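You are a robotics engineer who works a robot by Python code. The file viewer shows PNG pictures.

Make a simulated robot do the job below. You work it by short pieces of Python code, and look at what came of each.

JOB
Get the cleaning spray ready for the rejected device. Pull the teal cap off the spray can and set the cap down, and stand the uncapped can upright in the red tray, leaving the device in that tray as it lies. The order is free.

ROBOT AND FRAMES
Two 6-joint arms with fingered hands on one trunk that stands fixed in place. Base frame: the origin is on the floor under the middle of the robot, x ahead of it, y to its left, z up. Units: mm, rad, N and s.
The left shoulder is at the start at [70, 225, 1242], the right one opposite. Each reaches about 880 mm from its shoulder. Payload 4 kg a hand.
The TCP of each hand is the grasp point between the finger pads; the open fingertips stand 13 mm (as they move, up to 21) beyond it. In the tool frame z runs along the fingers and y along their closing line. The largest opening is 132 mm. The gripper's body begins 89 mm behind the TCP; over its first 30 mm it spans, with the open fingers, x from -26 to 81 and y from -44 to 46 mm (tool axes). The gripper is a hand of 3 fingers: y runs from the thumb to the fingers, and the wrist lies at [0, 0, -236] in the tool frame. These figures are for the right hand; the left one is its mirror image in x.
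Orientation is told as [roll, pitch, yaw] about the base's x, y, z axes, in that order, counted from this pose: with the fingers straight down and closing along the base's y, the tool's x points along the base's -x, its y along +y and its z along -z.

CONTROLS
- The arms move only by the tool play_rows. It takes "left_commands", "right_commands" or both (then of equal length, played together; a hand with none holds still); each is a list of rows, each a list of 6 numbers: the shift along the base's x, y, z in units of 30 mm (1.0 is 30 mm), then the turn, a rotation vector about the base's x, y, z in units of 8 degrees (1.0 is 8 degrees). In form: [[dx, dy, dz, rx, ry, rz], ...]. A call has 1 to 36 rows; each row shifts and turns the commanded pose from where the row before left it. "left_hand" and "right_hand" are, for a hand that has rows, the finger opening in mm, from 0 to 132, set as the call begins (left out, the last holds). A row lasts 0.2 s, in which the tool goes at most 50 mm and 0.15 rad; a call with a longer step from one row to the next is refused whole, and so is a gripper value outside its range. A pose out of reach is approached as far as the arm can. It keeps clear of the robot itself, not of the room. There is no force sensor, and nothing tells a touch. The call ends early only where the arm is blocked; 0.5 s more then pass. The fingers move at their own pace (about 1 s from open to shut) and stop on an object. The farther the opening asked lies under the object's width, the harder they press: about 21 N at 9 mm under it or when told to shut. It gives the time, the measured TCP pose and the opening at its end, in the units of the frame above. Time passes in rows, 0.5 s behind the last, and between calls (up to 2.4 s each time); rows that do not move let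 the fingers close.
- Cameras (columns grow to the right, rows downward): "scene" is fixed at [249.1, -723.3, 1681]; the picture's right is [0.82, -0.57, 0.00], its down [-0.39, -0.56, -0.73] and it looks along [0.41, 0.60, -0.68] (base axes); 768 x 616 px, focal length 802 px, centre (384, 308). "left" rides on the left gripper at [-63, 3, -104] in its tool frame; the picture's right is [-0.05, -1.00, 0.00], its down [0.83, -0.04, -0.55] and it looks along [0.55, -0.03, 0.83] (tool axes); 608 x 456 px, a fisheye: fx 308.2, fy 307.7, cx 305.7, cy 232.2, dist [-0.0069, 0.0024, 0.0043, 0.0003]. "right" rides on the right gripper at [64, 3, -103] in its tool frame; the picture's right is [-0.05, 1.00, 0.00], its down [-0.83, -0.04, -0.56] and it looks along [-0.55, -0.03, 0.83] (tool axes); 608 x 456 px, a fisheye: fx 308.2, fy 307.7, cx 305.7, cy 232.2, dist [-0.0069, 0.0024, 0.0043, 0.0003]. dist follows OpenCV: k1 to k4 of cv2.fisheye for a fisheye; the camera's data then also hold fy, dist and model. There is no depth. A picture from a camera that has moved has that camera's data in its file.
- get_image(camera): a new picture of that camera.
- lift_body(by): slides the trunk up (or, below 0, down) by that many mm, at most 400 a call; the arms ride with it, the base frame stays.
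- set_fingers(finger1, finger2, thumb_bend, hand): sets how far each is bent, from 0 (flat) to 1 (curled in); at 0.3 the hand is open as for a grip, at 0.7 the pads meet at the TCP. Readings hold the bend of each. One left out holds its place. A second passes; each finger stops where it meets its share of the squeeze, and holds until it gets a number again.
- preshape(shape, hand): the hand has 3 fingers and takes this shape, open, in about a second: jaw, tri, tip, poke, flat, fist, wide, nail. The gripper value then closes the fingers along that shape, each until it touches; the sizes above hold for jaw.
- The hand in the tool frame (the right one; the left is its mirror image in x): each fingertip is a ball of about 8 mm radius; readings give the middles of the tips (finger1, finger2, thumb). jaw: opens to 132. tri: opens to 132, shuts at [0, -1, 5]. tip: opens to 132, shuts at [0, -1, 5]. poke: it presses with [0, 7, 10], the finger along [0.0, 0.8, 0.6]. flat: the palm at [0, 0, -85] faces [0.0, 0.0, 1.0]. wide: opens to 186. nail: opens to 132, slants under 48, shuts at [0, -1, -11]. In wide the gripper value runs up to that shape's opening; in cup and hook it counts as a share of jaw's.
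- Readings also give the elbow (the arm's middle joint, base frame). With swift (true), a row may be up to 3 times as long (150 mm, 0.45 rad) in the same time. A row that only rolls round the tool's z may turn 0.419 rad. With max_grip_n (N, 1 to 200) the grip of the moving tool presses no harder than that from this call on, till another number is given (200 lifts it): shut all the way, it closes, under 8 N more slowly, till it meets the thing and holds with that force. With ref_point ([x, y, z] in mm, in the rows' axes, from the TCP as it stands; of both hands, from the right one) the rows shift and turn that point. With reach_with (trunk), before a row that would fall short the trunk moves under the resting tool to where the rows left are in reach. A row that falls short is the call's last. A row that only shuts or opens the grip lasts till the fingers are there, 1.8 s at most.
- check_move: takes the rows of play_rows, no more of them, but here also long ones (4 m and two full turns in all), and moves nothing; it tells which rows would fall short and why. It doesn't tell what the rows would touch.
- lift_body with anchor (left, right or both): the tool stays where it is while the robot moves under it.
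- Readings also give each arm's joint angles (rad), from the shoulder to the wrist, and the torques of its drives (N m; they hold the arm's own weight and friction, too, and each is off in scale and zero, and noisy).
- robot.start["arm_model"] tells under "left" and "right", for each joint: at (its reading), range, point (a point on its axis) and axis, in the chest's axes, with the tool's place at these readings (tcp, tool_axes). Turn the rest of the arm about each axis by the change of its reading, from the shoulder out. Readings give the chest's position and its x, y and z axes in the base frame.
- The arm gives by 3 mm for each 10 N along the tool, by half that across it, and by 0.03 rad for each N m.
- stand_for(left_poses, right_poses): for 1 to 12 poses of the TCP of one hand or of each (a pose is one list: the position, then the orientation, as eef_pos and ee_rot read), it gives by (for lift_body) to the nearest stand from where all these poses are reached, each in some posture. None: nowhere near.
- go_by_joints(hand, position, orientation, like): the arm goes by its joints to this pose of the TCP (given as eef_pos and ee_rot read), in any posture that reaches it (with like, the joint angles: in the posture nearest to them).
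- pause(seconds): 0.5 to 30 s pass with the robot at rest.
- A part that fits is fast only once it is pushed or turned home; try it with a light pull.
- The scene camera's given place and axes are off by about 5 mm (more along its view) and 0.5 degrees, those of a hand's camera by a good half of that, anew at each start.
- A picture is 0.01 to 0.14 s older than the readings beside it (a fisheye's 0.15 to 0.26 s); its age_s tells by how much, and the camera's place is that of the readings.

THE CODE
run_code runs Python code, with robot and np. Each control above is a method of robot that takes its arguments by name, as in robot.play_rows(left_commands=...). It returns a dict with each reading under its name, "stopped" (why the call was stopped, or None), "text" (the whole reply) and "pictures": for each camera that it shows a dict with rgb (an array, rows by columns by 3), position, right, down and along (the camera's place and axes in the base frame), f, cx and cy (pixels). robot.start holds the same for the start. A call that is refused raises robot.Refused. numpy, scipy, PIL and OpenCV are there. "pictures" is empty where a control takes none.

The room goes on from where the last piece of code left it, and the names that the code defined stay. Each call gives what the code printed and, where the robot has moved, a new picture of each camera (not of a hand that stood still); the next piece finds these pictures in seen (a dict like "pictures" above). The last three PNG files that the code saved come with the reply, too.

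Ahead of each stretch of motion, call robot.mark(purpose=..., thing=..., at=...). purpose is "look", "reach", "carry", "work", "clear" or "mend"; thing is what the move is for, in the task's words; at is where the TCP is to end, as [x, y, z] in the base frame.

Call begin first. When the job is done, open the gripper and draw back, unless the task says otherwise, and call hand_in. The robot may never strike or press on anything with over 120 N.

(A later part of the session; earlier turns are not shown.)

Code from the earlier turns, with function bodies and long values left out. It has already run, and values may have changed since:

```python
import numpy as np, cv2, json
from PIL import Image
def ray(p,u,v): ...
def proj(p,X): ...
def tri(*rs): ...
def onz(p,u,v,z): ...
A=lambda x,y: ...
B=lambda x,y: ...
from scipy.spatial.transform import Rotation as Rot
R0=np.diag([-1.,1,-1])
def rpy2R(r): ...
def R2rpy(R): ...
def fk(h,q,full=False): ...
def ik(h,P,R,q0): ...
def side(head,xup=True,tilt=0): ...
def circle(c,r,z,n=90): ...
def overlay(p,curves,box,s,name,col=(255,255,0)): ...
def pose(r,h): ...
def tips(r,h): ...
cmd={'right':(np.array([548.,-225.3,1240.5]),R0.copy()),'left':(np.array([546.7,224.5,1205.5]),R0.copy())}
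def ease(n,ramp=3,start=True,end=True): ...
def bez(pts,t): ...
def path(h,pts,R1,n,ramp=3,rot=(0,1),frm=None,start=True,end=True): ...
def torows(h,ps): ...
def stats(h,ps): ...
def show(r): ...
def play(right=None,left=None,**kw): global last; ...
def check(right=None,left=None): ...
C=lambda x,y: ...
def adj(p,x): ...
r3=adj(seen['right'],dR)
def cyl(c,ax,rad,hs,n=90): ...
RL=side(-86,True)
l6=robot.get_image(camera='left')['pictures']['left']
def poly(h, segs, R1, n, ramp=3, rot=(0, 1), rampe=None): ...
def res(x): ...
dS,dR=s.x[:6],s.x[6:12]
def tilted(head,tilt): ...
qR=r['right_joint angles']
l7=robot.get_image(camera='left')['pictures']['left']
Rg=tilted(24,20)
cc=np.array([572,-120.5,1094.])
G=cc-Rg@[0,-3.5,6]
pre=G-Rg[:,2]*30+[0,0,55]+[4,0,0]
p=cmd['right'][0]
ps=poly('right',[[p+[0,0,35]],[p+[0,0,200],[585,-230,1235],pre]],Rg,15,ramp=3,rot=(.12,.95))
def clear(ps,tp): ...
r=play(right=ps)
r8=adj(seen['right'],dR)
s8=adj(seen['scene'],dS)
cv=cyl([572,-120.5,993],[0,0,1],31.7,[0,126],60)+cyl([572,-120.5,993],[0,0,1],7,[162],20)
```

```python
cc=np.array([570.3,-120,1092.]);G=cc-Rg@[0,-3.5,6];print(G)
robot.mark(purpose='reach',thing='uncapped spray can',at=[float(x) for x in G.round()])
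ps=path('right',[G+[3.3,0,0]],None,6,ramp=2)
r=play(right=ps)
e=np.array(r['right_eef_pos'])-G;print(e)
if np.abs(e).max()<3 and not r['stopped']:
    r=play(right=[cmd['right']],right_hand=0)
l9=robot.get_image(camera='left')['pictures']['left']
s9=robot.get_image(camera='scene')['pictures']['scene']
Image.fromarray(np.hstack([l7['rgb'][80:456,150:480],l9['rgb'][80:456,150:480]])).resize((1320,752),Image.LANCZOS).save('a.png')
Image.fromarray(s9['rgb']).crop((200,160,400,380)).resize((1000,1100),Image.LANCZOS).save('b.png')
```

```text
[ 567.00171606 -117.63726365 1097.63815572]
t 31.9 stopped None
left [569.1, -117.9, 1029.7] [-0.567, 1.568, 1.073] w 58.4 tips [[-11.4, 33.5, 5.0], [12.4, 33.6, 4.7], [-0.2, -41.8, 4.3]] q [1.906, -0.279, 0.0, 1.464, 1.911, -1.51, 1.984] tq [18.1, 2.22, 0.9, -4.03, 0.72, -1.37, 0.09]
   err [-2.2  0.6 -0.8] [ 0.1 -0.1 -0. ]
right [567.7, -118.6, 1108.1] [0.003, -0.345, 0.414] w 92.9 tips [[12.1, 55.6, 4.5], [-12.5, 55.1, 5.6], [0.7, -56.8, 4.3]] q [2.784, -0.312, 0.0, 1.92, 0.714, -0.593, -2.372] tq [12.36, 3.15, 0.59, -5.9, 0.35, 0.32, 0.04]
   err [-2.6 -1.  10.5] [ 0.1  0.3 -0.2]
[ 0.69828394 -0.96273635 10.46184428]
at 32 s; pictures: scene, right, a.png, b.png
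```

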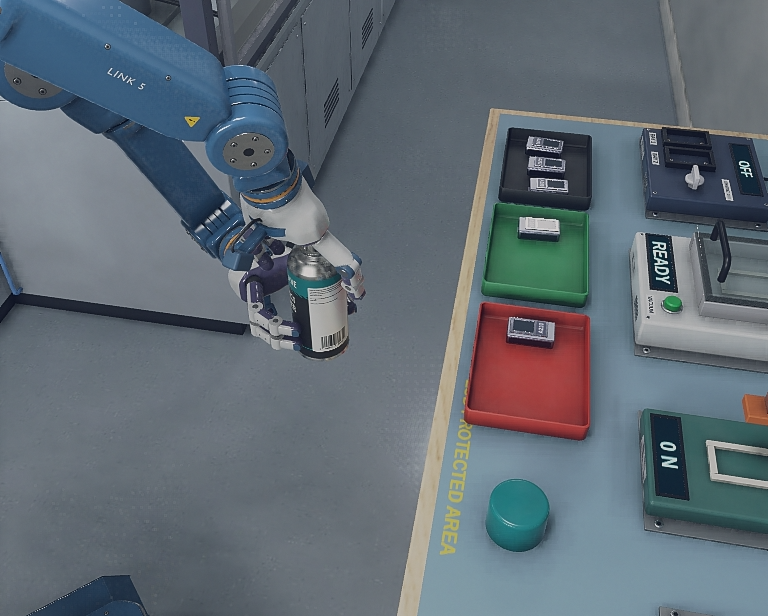

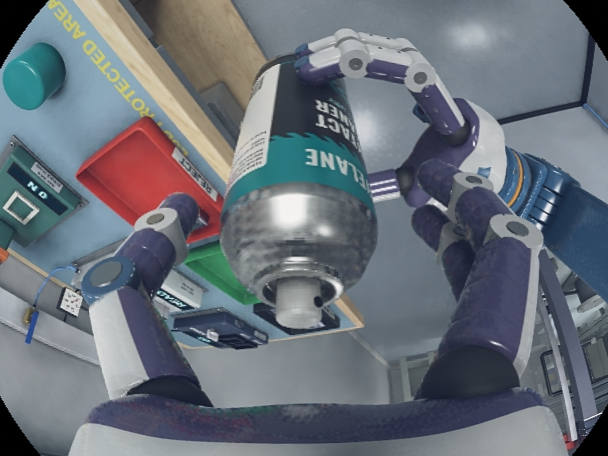

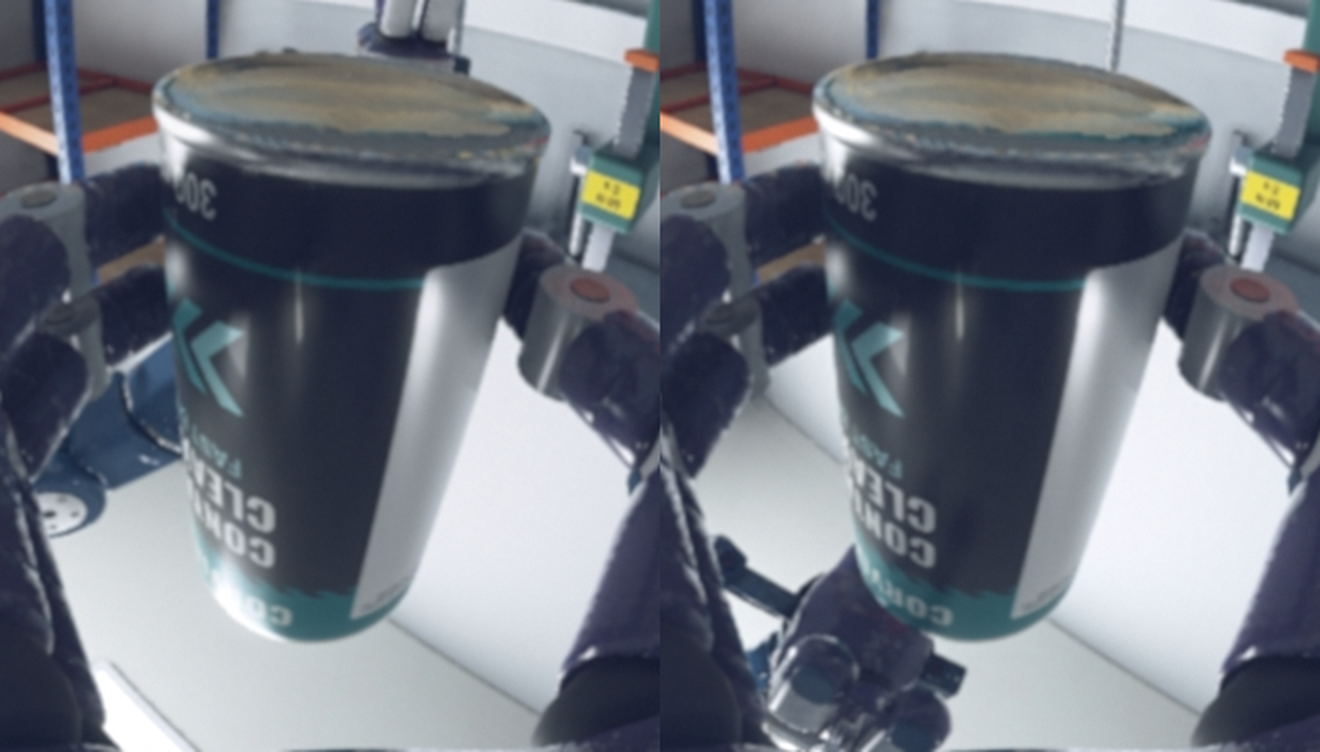

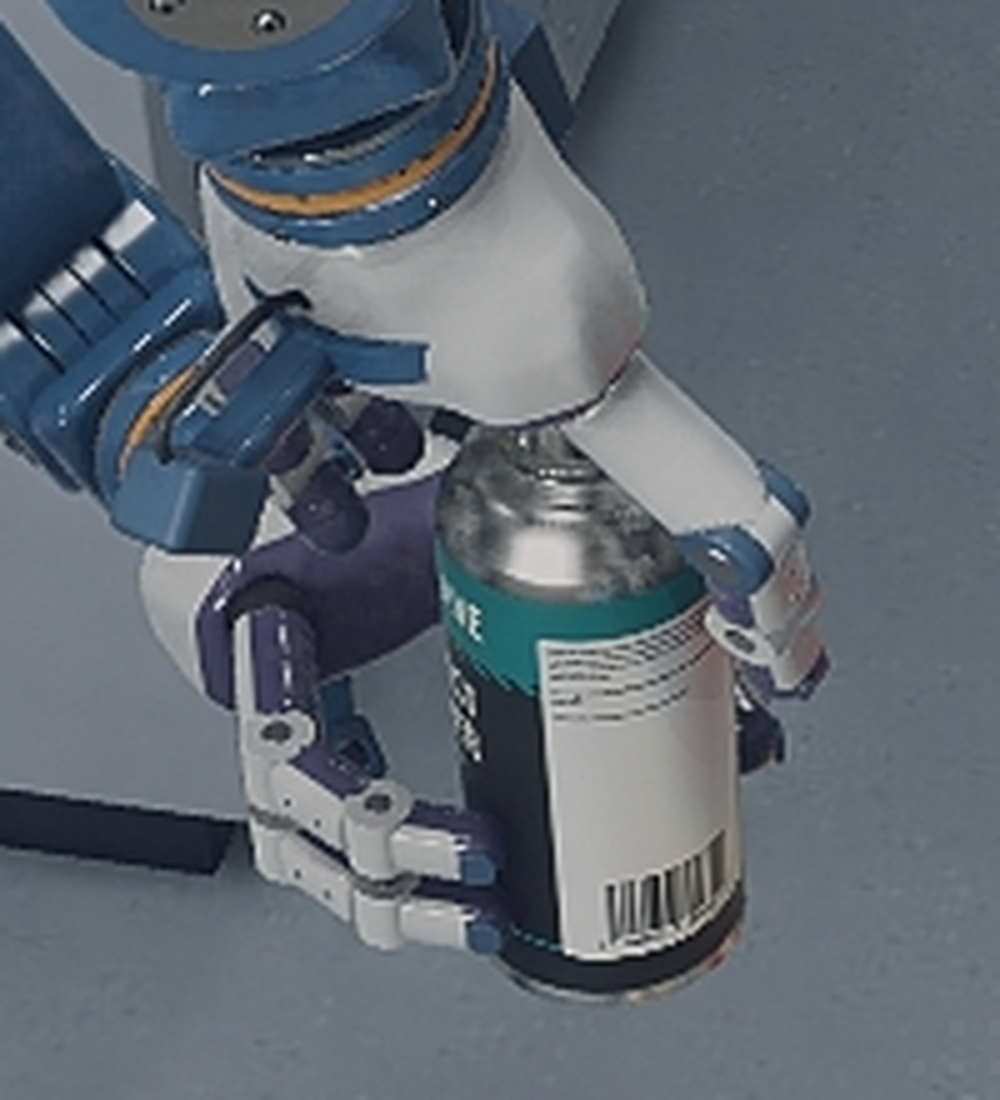

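```python
print(last['text'])
print(robot.check_move(right_commands=[[0,0,0,0,0,0]])['text'])
print(robot.check_move(right_commands=[[0,0,-0.33,0,0,0]])['text'])
print(fk('right',last['right_joint angles'])[0],fk('left',last['left_joint angles'])[0])
for a,_ in ps: print(a.round(1))
```

```text
time_s: 31.9
left_eef_pos: [569.1, -117.9, 1029.7]
left_ee_rot: [-0.567, 1.568, 1.073]
left_width: 58.4
left_shape: jaw
left_bend: [0.54, 0.54, 0.5]
left_fingertips: [[-11.4, 33.5, 5.0], [12.4, 33.6, 4.7], [-0.2, -41.8, 4.3]]
left_joint angles: [1.906, -0.279, 0.0, 1.464, 1.911, -1.51, 1.984]
left_joint torques: [18.1, 2.22, 0.9, -4.03, 0.72, -1.37, 0.09]
left_elbow: [370.9, 134.6, 1315.8]
right_eef_pos: [567.7, -118.6, 1108.1]
right_ee_rot: [0.003, -0.345, 0.414]
right_width: 92.9
right_shape: jaw
right_bend: [0.41, 0.41, 0.42]
right_fingertips: [[12.1, 55.6, 4.5], [-12.5, 55.1, 5.6], [0.7, -56.8, 4.3]]
right_joint angles: [2.784, -0.312, 0.0, 1.92, 0.714, -0.593, -2.372]
right_joint torques: [12.36, 3.15, 0.59, -5.9, 0.35, 0.32, 0.04]
right_elbow: [204.9, -129.4, 1517.8]
right hand out of reach, approached as far as the arm can: row 5 (row 5: the arm would meet the robot's body; short by 5.0 mm and 0.0 rad)
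right joints allow a turn about the tool's z of: [5.236, -0.698]
trunk travel left (down, up): [-775.0, 65.0]
chest position: [24.7, -1.4, 1241.3]
chest axes: [[0.9998, 0.0001, -0.0195], [-0.0001, 1.0, 0.0001], [0.0195, -0.0001, 0.9998]]
every row is in reach
right fingertips at the last pose, as now bent (base frame): [[535.0, -71.0, 1099.0], [556.0, -62.0, 1106.0], [591.0, -170.0, 1104.0]]
right hand would fall short: row 1 (row 1: the arm would meet the robot's body; short by 10.0 mm and 0.0 rad; the last pose is in reach with the trunk moved by -50.0 mm; with reach_with the robot looks for a place from which the rows are in reach)
right fingertips at the last pose, as now bent (base frame): [[535.0, -71.0, 1089.0], [556.0, -62.0, 1097.0], [591.0, -170.0, 1094.0]]
[ 566.82195164 -118.19160988 1107.71573992] [ 569.93885169 -117.66751544 1029.48328308]
[ 563.8 -122.  1177.5]
[ 564.9 -121.2 1163.3]
[ 566.8 -120.  1140.2]
[ 568.7 -118.7 1117.2]
[ 569.9 -117.9 1103. ]
[ 570.3 -117.6 1097.6]
at 32 s; pictures: scene
```

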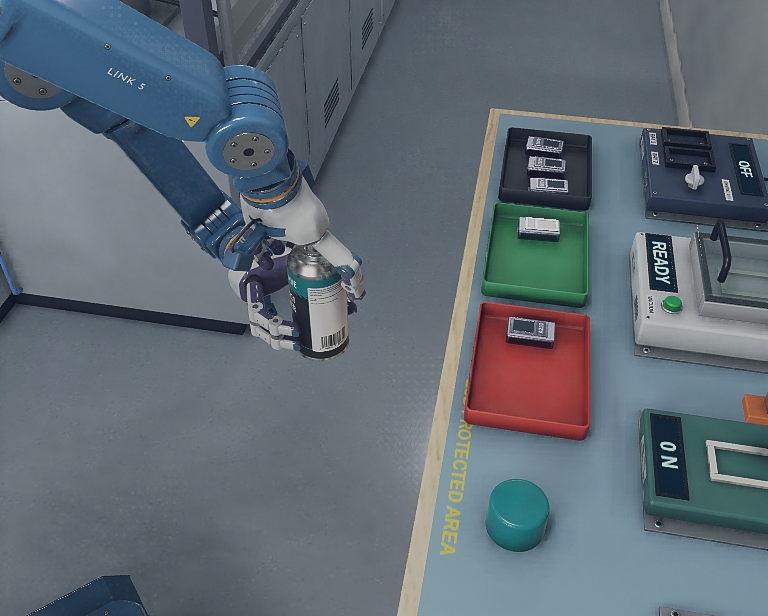

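```python
cmd['right']=(np.array([569.6,-118.2,1108.]),Rg)
r9=adj(robot.get_image(camera='right')['pictures']['right'],dR);s9a=adj(s9,dS)
print(tips(last,'right').round(1))
print('nozzle',tri(ray(r8,304,178),ray(s8,314.5,236),ray(r9,299,320)))
# letter E of the brand on the teal band, and the label's top corner
print('label corner',tri(ray(r8,220+320/5-.4,432/5-.4),ray(s8,220+440/5-.4,160+643/5-.4),ray(r9,265,163)))
cv=cyl([571.5,-120,994],[-.012,0,1],31.3,[0,109,122],70)
overlay(r9,cv,(190,30,420,340),4,'a.png')
overlay(s9a,cv+[tips(last,'right')],(240,220,390,380),7,'b.png')
```

```text
[[ 536.2  -71.7 1099.9]
 [ 558.   -62.7 1107.2]
 [ 591.3 -170.2 1103.7]]
nozzle (array([ 570.9, -119.4, 1147.8]), [1.5, 3.0, 1.6])
label corner (array([ 546.1, -140.6, 1104.1]), [0.2, 1.1, 1.2])
at 32 s; pictures: a.png, b.png
```

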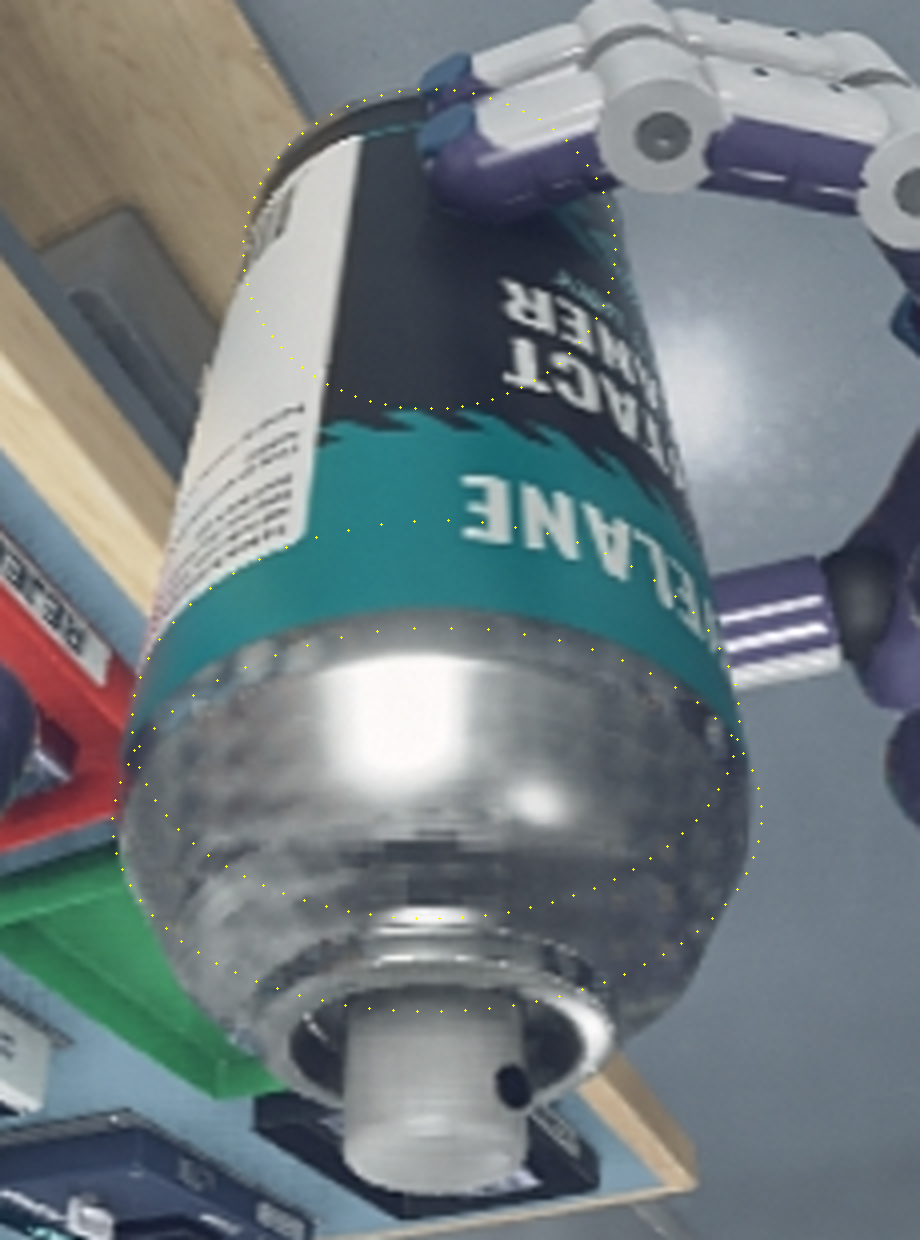

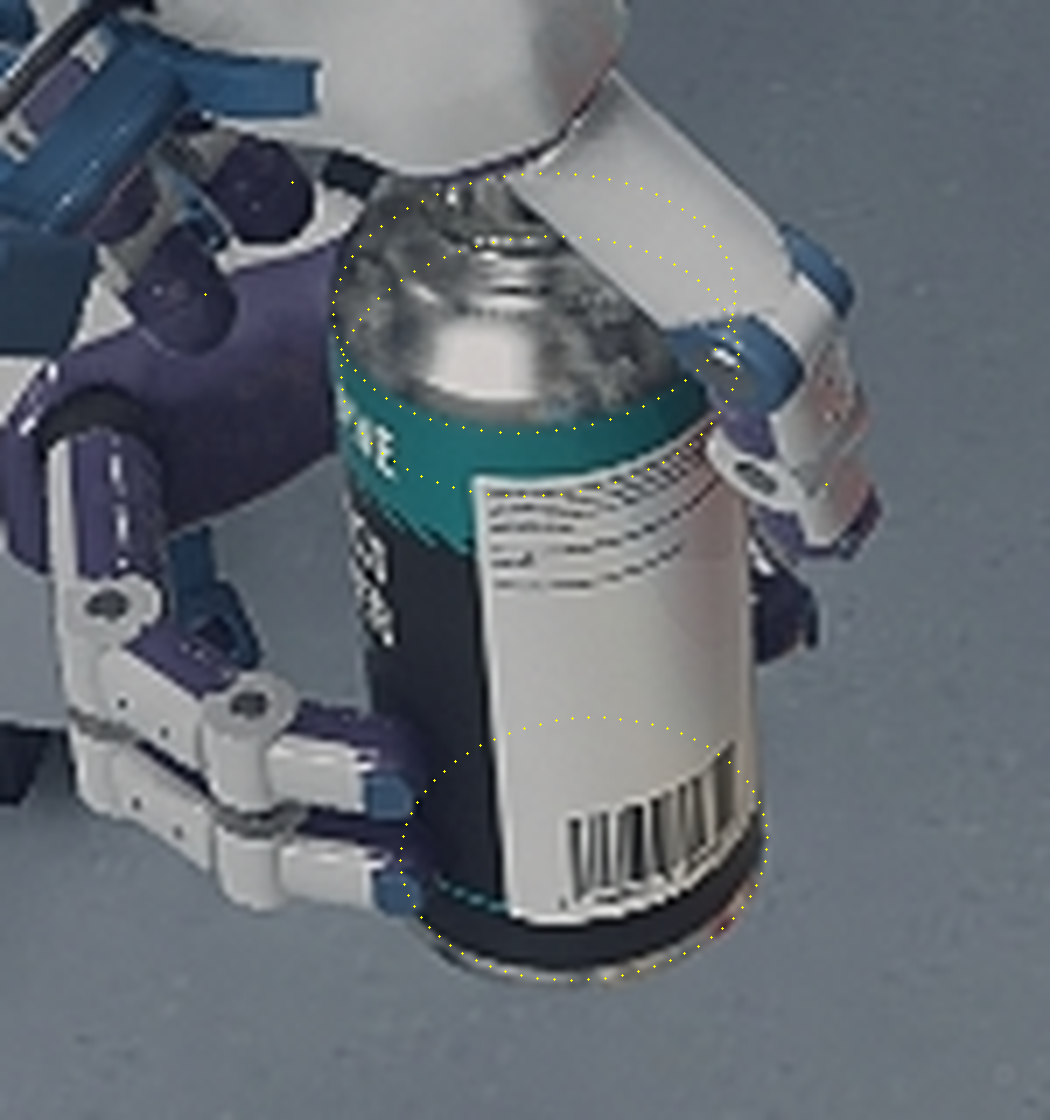

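```python
ps=path('left',[cmd['left'][0]+[0,0,9]],None,2,ramp=1)
t=robot.check_move(left_commands=torows('left',ps))['text'];print(t)
if t.startswith('every row'):
    robot.mark(purpose='carry',thing='uncapped spray can, up into the right hand',at=[569,-118,1039])
    r=play(left=ps);print([l for l in r['text'].split('\n') if 'short' in l])
    robot.mark(purpose='reach',thing='uncapped spray can',at=[568,-119,1108])
    r=play(right=[cmd['right']],right_hand=0);print([l for l in r['text'].split('\n') if 'short' in l])
```

```text
every row is in reach
left fingertips at the last pose, as now bent (base frame): [[536.0, -125.0, 1027.0], [536.0, -125.0, 1051.0], [612.0, -119.0, 1039.0]]
t 32.7 stopped None
left [571.1, -117.5, 1038.5] [-0.533, 1.567, 1.105] w 58.4 tips [[-11.4, 33.5, 5.0], [12.4, 33.6, 4.7], [-0.2, -41.8, 4.3]] q [1.934, -0.284, 0.0, 1.482, 1.916, -1.513, 1.995] tq [19.04, 3.18, 0.64, -4.01, 0.64, -1.42, 0.09]
   err [-0.2  1.  -1. ] [ 0.2 -0.1 -0.1]
right [567.5, -118.7, 1108.6] [0.001, -0.349, 0.415] w 92.9 tips [[12.1, 55.6, 4.5], [-12.5, 55.1, 5.6], [0.7, -56.8, 4.3]] q [2.786, -0.312, 0.0, 1.922, 0.714, -0.593, -2.372] tq [12.09, 3.85, 0.96, -6.11, 0.27, 0.22, 0.06]
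   err [-2.1 -0.5  0.6] [ 0.   0.  -0.2]
[]
t 34.8 stopped None
left [571.6, -117.2, 1038.5] [-0.557, 1.567, 1.08] w 58.4 tips [[-11.4, 33.5, 5.0], [12.4, 33.6, 4.7], [-0.2, -41.8, 4.3]] q [1.934, -0.284, 0.0, 1.48, 1.916, -1.513, 1.997] tq [19.08, 1.92, 1.01, -4.07, 0.71, -1.34, 0.08]
   err [ 0.3  1.3 -1. ] [ 0.2 -0.1 -0.2]
right [567.6, -118.5, 1108.5] [0.001, -0.349, 0.415] w 60.3 tips [[11.9, 33.6, 5.0], [-11.8, 34.5, 6.4], [0.4, -42.5, 4.0]] q [2.786, -0.312, 0.0, 1.922, 0.714, -0.593, -2.372] tq [11.7, 3.86, 0.71, -6.17, 0.23, 0.31, 0.02]
   err [-2.  -0.3  0.5] [ 0.   0.  -0.2]
[]
at 35 s; pictures: scene, right, left
```

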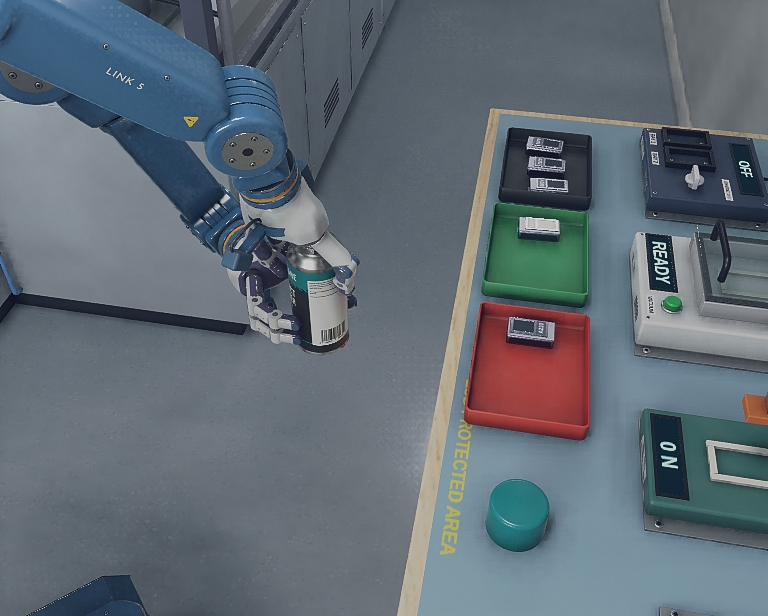

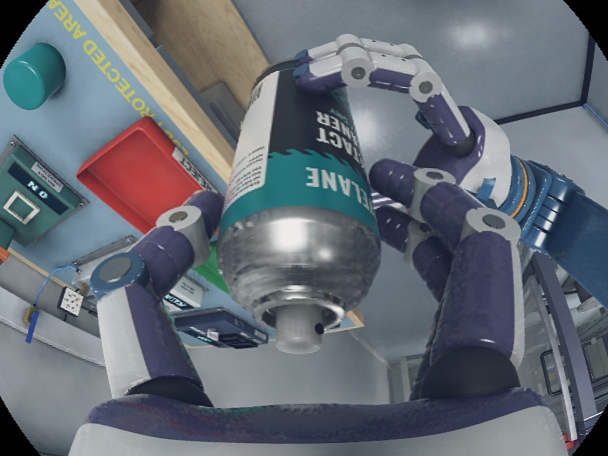

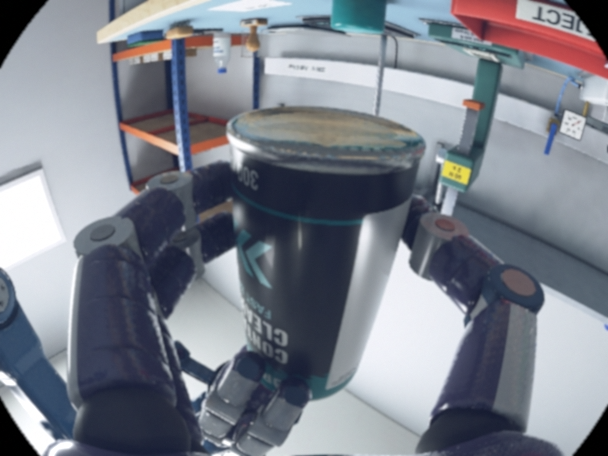

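```python
r10=adj(seen['right'],dR);s10=adj(seen['scene'],dS);l10=seen['left'];st10=last
print(last['right_bend'],last['left_bend'])
T=tips(last,'right');print(T.round(1),np.hypot(T[:,0]-572.8,T[:,1]+119.5).round(1))
overlay(r10,[T],(130,40,480,370),3.6,'a.png',(255,0,0))
overlay(s10,[T],(240,220,390,370),7,'b.png')
overlay(l10,[T],(170,260,430,456),5,'c.png')
```

```text
[0.55, 0.54, 0.49] [0.54, 0.54, 0.5]
[[ 545.4  -91.6 1099.8]
 [ 565.8  -81.6 1106.6]
 [ 585.7 -157.  1104.6]] [39.1 38.6 39.6]
at 35 s; pictures: a.png, b.png, c.png
```

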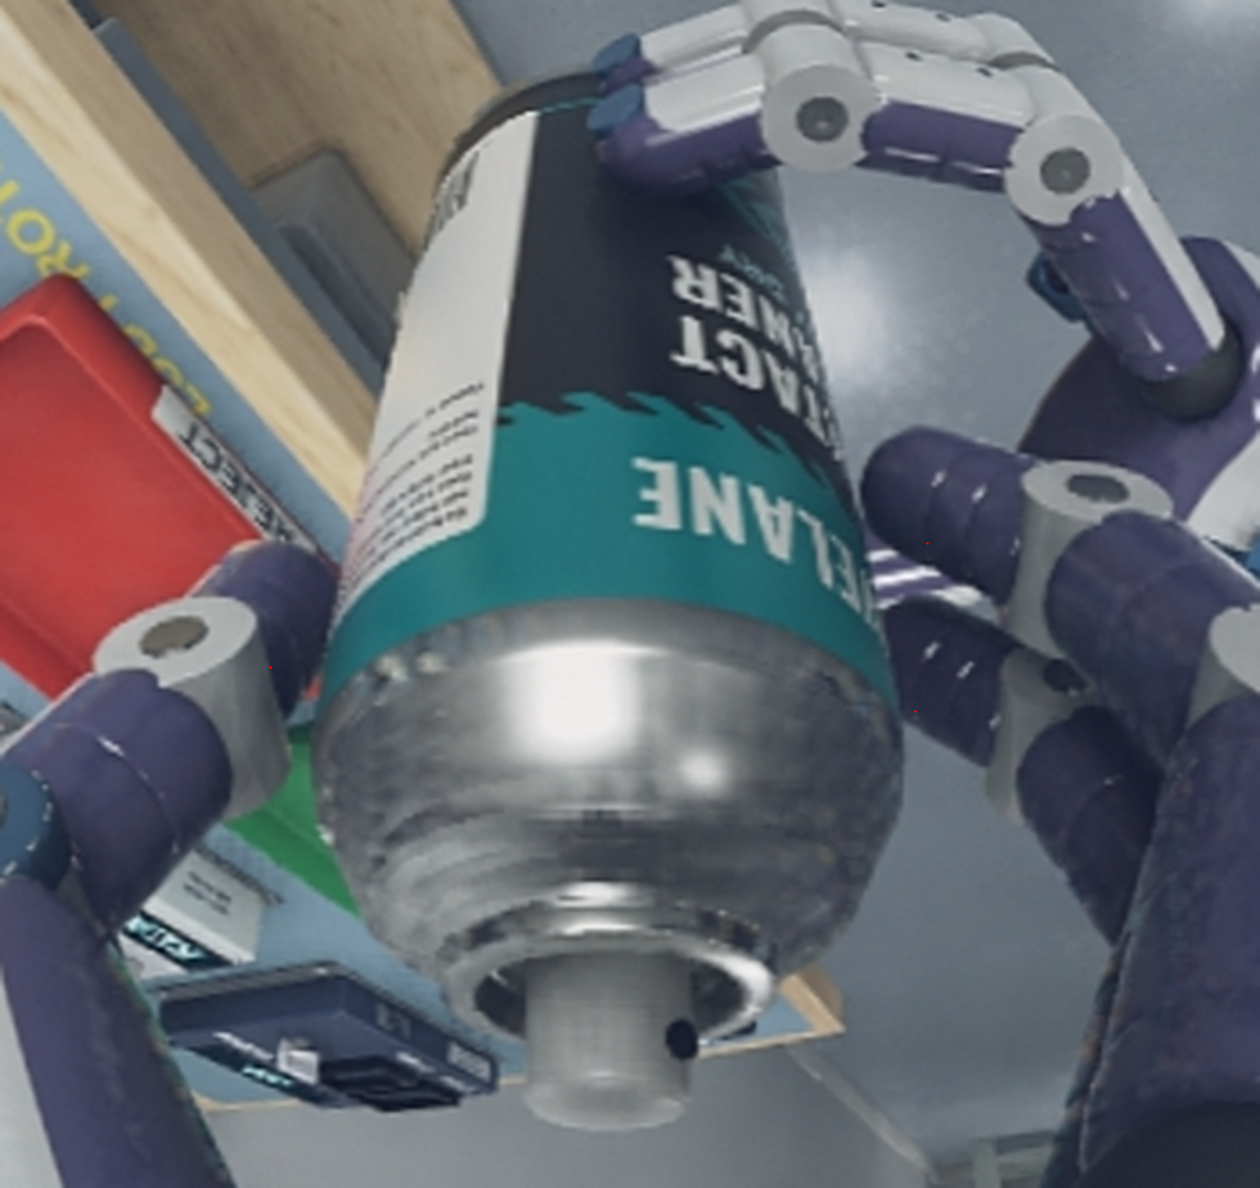

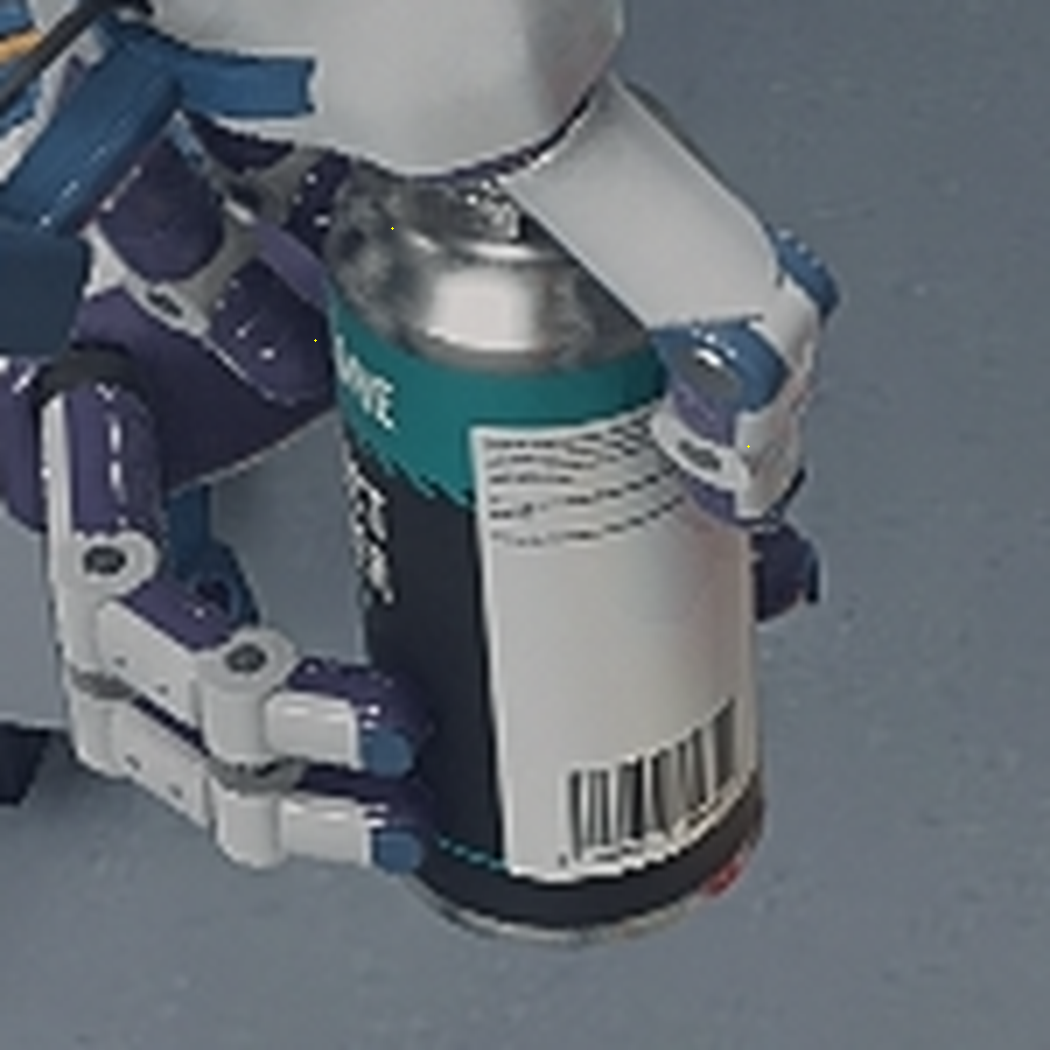

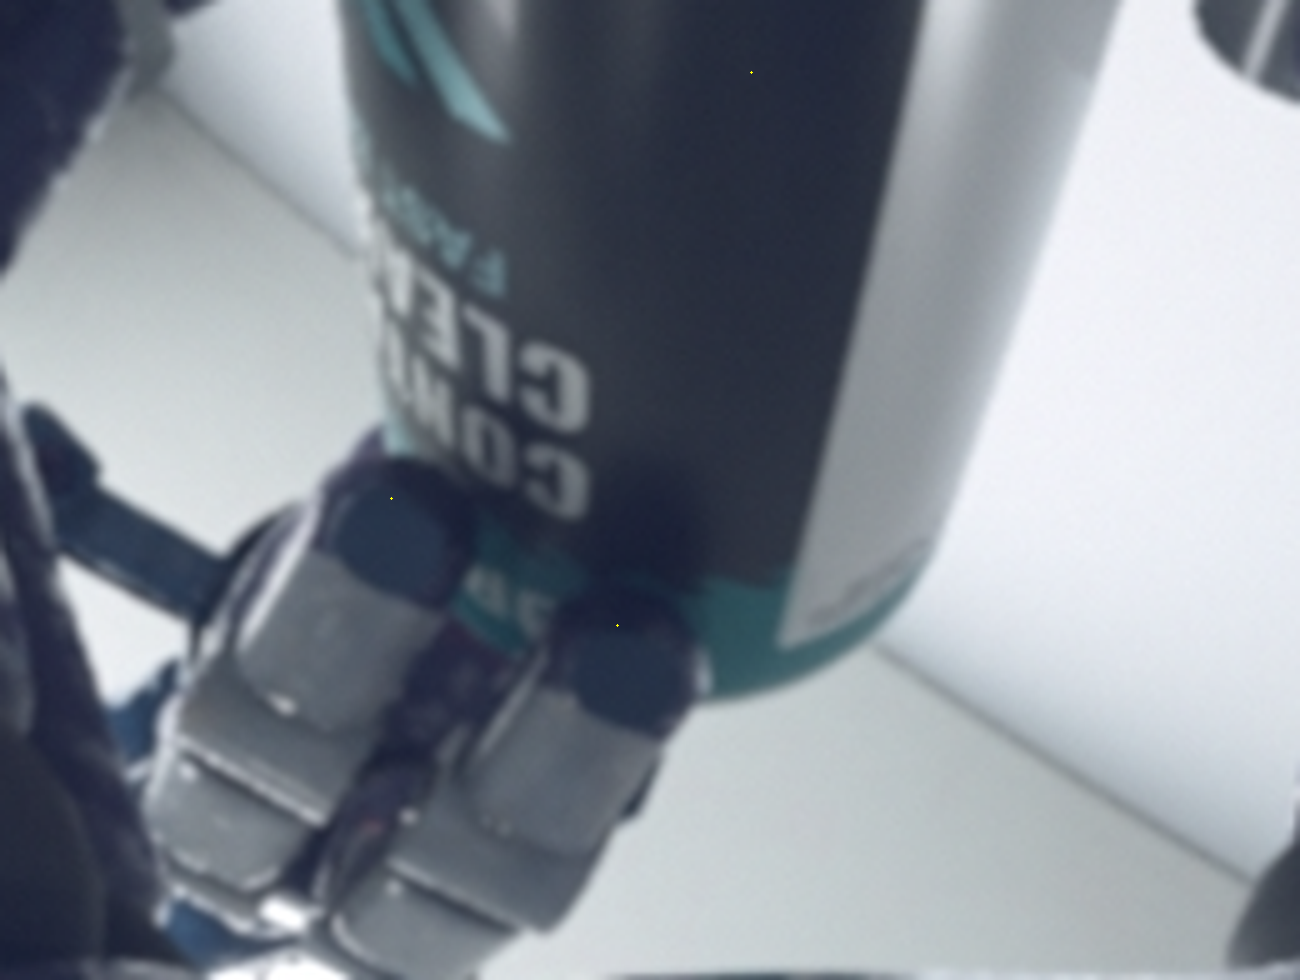

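```python
g=robot.get_image(camera='right');print(g['text'][:1500])
r11=g['pictures']['right']
Image.fromarray(np.vstack([np.hstack([x['rgb'][140:270,150:260],x['rgb'][140:270,340:450]]) for x in (r3,r11)])).resize((1100,1300),Image.LANCZOS).save('a.png')
```

```text
taken
at 35 s; pictures: a.png
```

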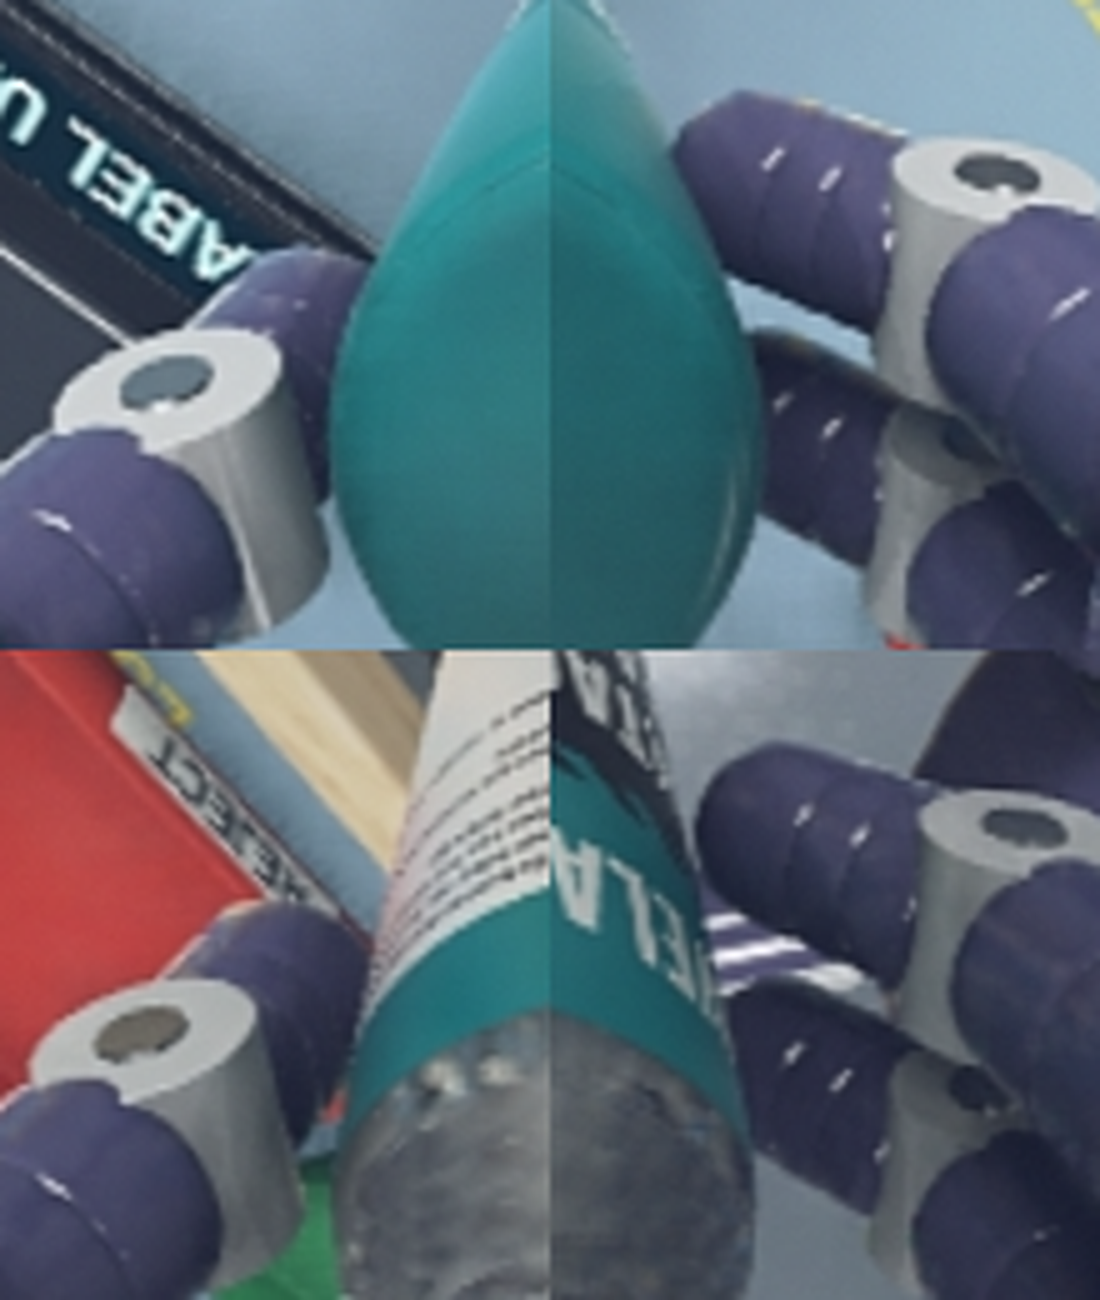

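```python
r=robot.pause(seconds=0.5);last=r;show(r);print(r['right_bend']);print([l for l in r['text'].split('\n') if not l.startswith(('left_','right_'))])
r12=robot.get_image(camera='right')['pictures']['right']
Image.fromarray(np.vstack([np.hstack([x['rgb'][150:250,150:240],x['rgb'][150:250,350:470]]) for x in (r9,r10,r12)])).resize((1050,1500),Image.LANCZOS).save('a.png')
```

```text
t 35.3 stopped None
left [571.6, -117.1, 1038.7] [-0.732, 1.567, 0.908] w 58.4 tips [[-11.4, 33.5, 5.0], [12.4, 33.6, 4.7], [-0.2, -41.8, 4.3]] q [1.934, -0.284, 0.0, 1.482, 1.916, -1.515, 1.995] tq [18.31, 1.97, 0.84, -3.84, 0.7, -1.25, 0.05]
   err [ 0.3  1.4 -0.8] [ 0.2 -0.1 -0. ]
right [567.6, -118.6, 1108.3] [0.001, -0.347, 0.416] w 57.1 tips [[12.2, 32.0, 4.9], [-12.5, 33.7, 4.7], [0.1, -41.2, 3.3]] q [2.786, -0.312, 0.0, 1.922, 0.714, -0.593, -2.372] tq [11.81, 3.42, 0.59, -6.28, 0.28, 0.25, 0.05]
   err [-2.  -0.4  0.3] [ 0.   0.1 -0.1]
[0.56, 0.54, 0.5]
['time_s: 35.3', 'trunk travel left (down, up): [-775.0, 65.0]', 'chest position: [24.7, -1.3, 1241.3]', 'chest axes: [[0.9998, 0.0, -0.0195], [0.0, 1.0, 0.0001], [0.0195, -0.0001, 0.9998]]']
at 35 s; pictures: scene, right, left, a.png
```

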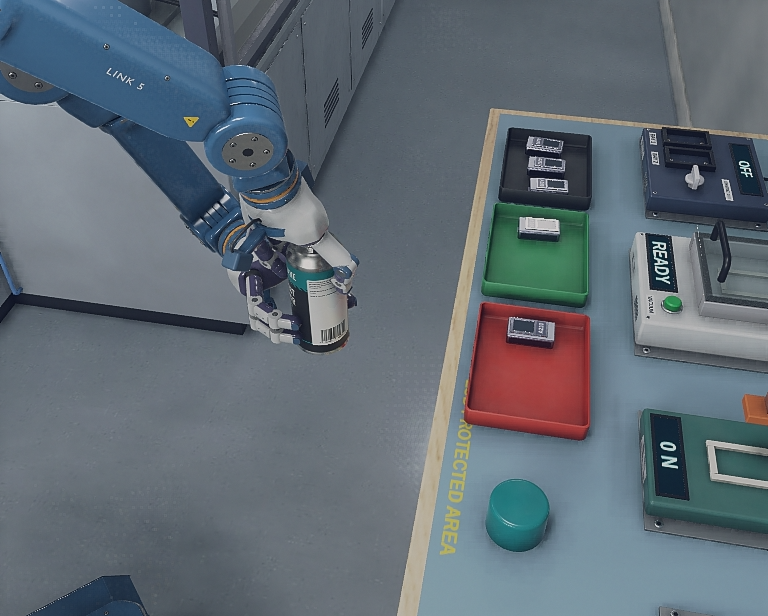

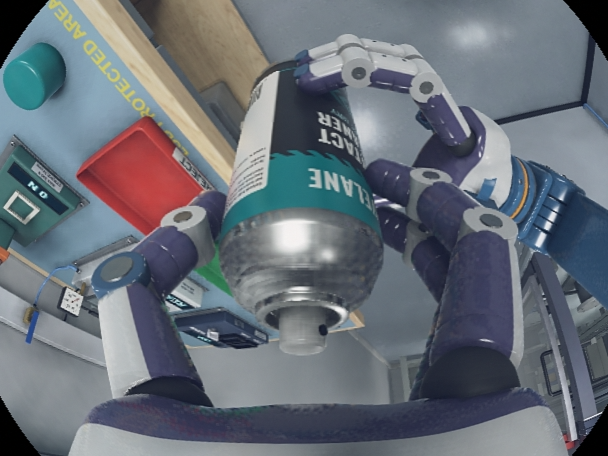

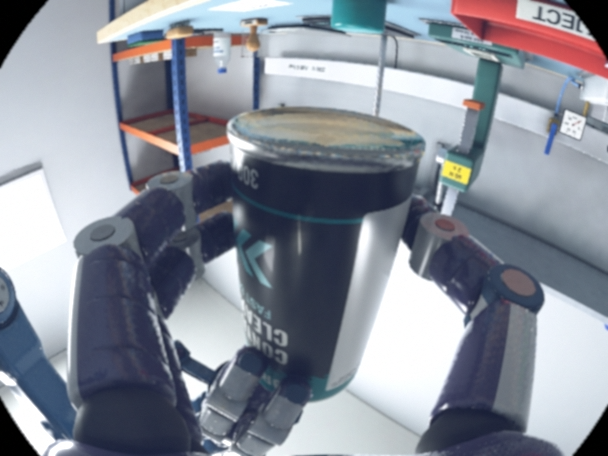

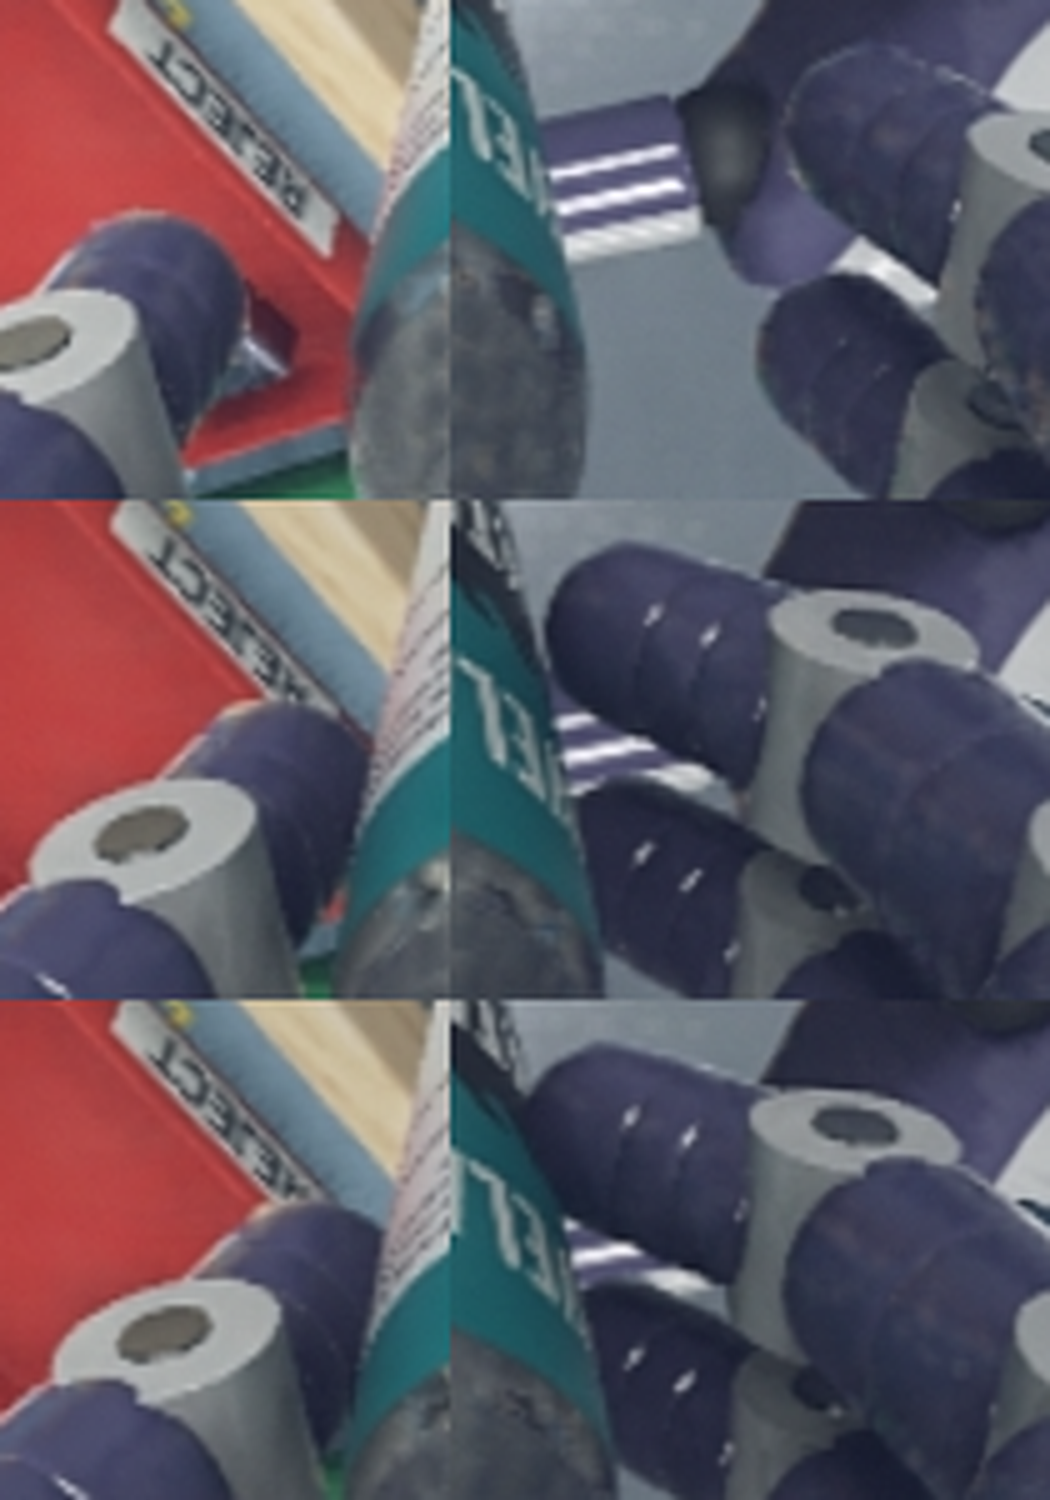

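```python
Rt=tilted(10,20)
p=cmd['right'][0];T0=np.array([781.,-255,1016])
psR=poly('right',[[[720,-215,1115],T0+[0,0,95],T0+[0,0,30]],[T0]],Rt,15,ramp=3,rampe=4,rot=(0,.8))
psL=path('left',[cmd['left'][0]-RL[:,2]*140],None,7,ramp=2)
for a,_ in psR: print(a.round())
check(right=psR);check(left=psL)
robot.mark(purpose='clear',thing='left hand off the spray can',at=[float(x) for x in psL[-1][0].round()])
r=play(left=[cmd['left']],left_hand=100)
r=play(left=psL);print([l for l in r['text'].split('\n') if 'short' in l])
```

```text
[ 574. -121. 1108.]
[ 584. -128. 1109.]
[ 601. -139. 1109.]
[ 625. -154. 1110.]
[ 649. -169. 1110.]
[ 672. -184. 1110.]
[ 696. -200. 1109.]
[ 719. -215. 1106.]
[ 743. -230. 1101.]
[ 764. -244. 1089.]
[ 778. -253. 1067.]
[ 781. -255. 1045.]
[ 781. -255. 1029.]
[ 781. -255. 1020.]
[ 781. -255. 1016.]
(15, np.float64(28.2), np.float64(0.027))
every row is in reach
right fingertips at the last pose, as now bent (base frame): [[763.0, -225.0, 1007.0], [785.0, -219.0, 1016.0], [787.0, -295.0, 1012.0]]
(7, np.float64(29.8), np.float64(0.0))
every row is in reach
left fingertips at the last pose, as now bent (base frame): [[526.0, 14.0, 1027.0], [526.0, 14.0, 1051.0], [602.0, 21.0, 1039.0]]
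t 36.6 stopped None
left [571.5, -117.2, 1039.0] [-0.688, 1.569, 0.951] w 99.0 tips [[-12.6, 58.7, 4.7], [11.5, 58.3, 4.8], [0.1, -58.6, 4.1]] q [1.936, -0.284, 0.0, 1.482, 1.916, -1.515, 1.997] tq [16.89, 1.99, 0.71, -3.25, 0.47, -0.71, 0.07]
   err [ 0.2  1.3 -0.5] [ 0.1 -0.1 -0.1]
right [567.7, -118.5, 1107.6] [0.001, -0.347, 0.416] w 57.1 tips [[12.2, 32.0, 4.9], [-12.5, 33.7, 4.7], [0.1, -41.2, 3.3]] q [2.784, -0.312, 0.0, 1.92, 0.714, -0.593, -2.374] tq [13.29, 4.33, 0.9, -6.93, 0.33, 0.46, 0.03]
   err [-1.9 -0.3 -0.4] [ 0.   0.1 -0.1]
t 38.5 stopped None
left [560.3, 19.9, 1039.3] [-0.482, 1.572, 1.162] w 99.0 tips [[-12.6, 58.7, 4.7], [11.5, 58.3, 4.8], [0.1, -58.6, 4.1]] q [1.955, 0.093, 0.0, 1.58, 1.545, -1.545, 1.925] tq [16.67, -0.18, 0.92, -2.69, 0.49, -0.83, 0.12]
   err [-1.2 -1.3 -0.2] [-0.1  0.   0.2]
right [567.8, -118.5, 1107.7] [0.001, -0.347, 0.416] w 57.1 tips [[12.2, 32.0, 4.9], [-12.5, 33.7, 4.7], [0.1, -41.2, 3.3]] q [2.784, -0.312, 0.0, 1.92, 0.714, -0.593, -2.374] tq [13.35, 3.34, 0.65, -6.96, 0.33, 0.47, 0.05]
   err [-1.8 -0.3 -0.3] [ 0.   0.1 -0.1]
[]
at 38 s; pictures: scene, left
```

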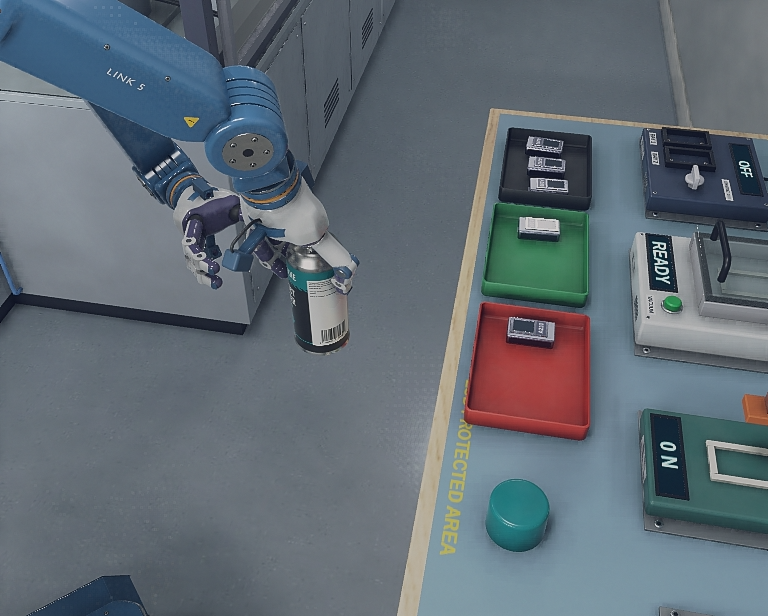

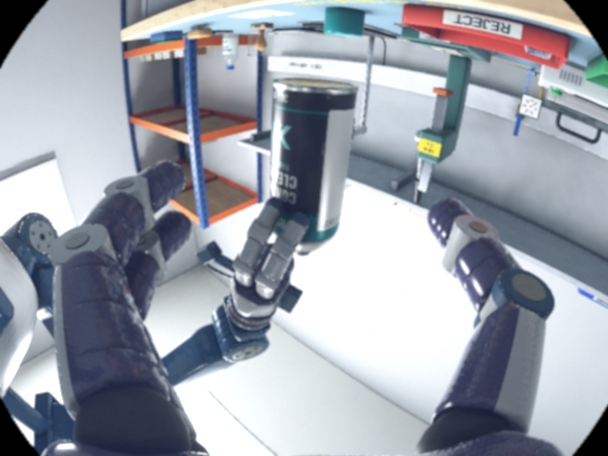

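```python
l13=seen['left'];s13=adj(seen['scene'],dS);r13=adj(robot.get_image(camera='right')['pictures']['right'],dR)
cv=cyl([573.5,-119,1001.5],[0,0,1],31.3,[0,120],60)
overlay(l13,cv,(220,50,400,290),4.5,'a.png',(255,0,0))
overlay(s13,cv,(250,220,390,370),7,'b.png')
overlay(r13,cv,(190,30,420,370),3.5,'c.png')
```

```text
at 38 s; pictures: a.png, b.png, c.png
```

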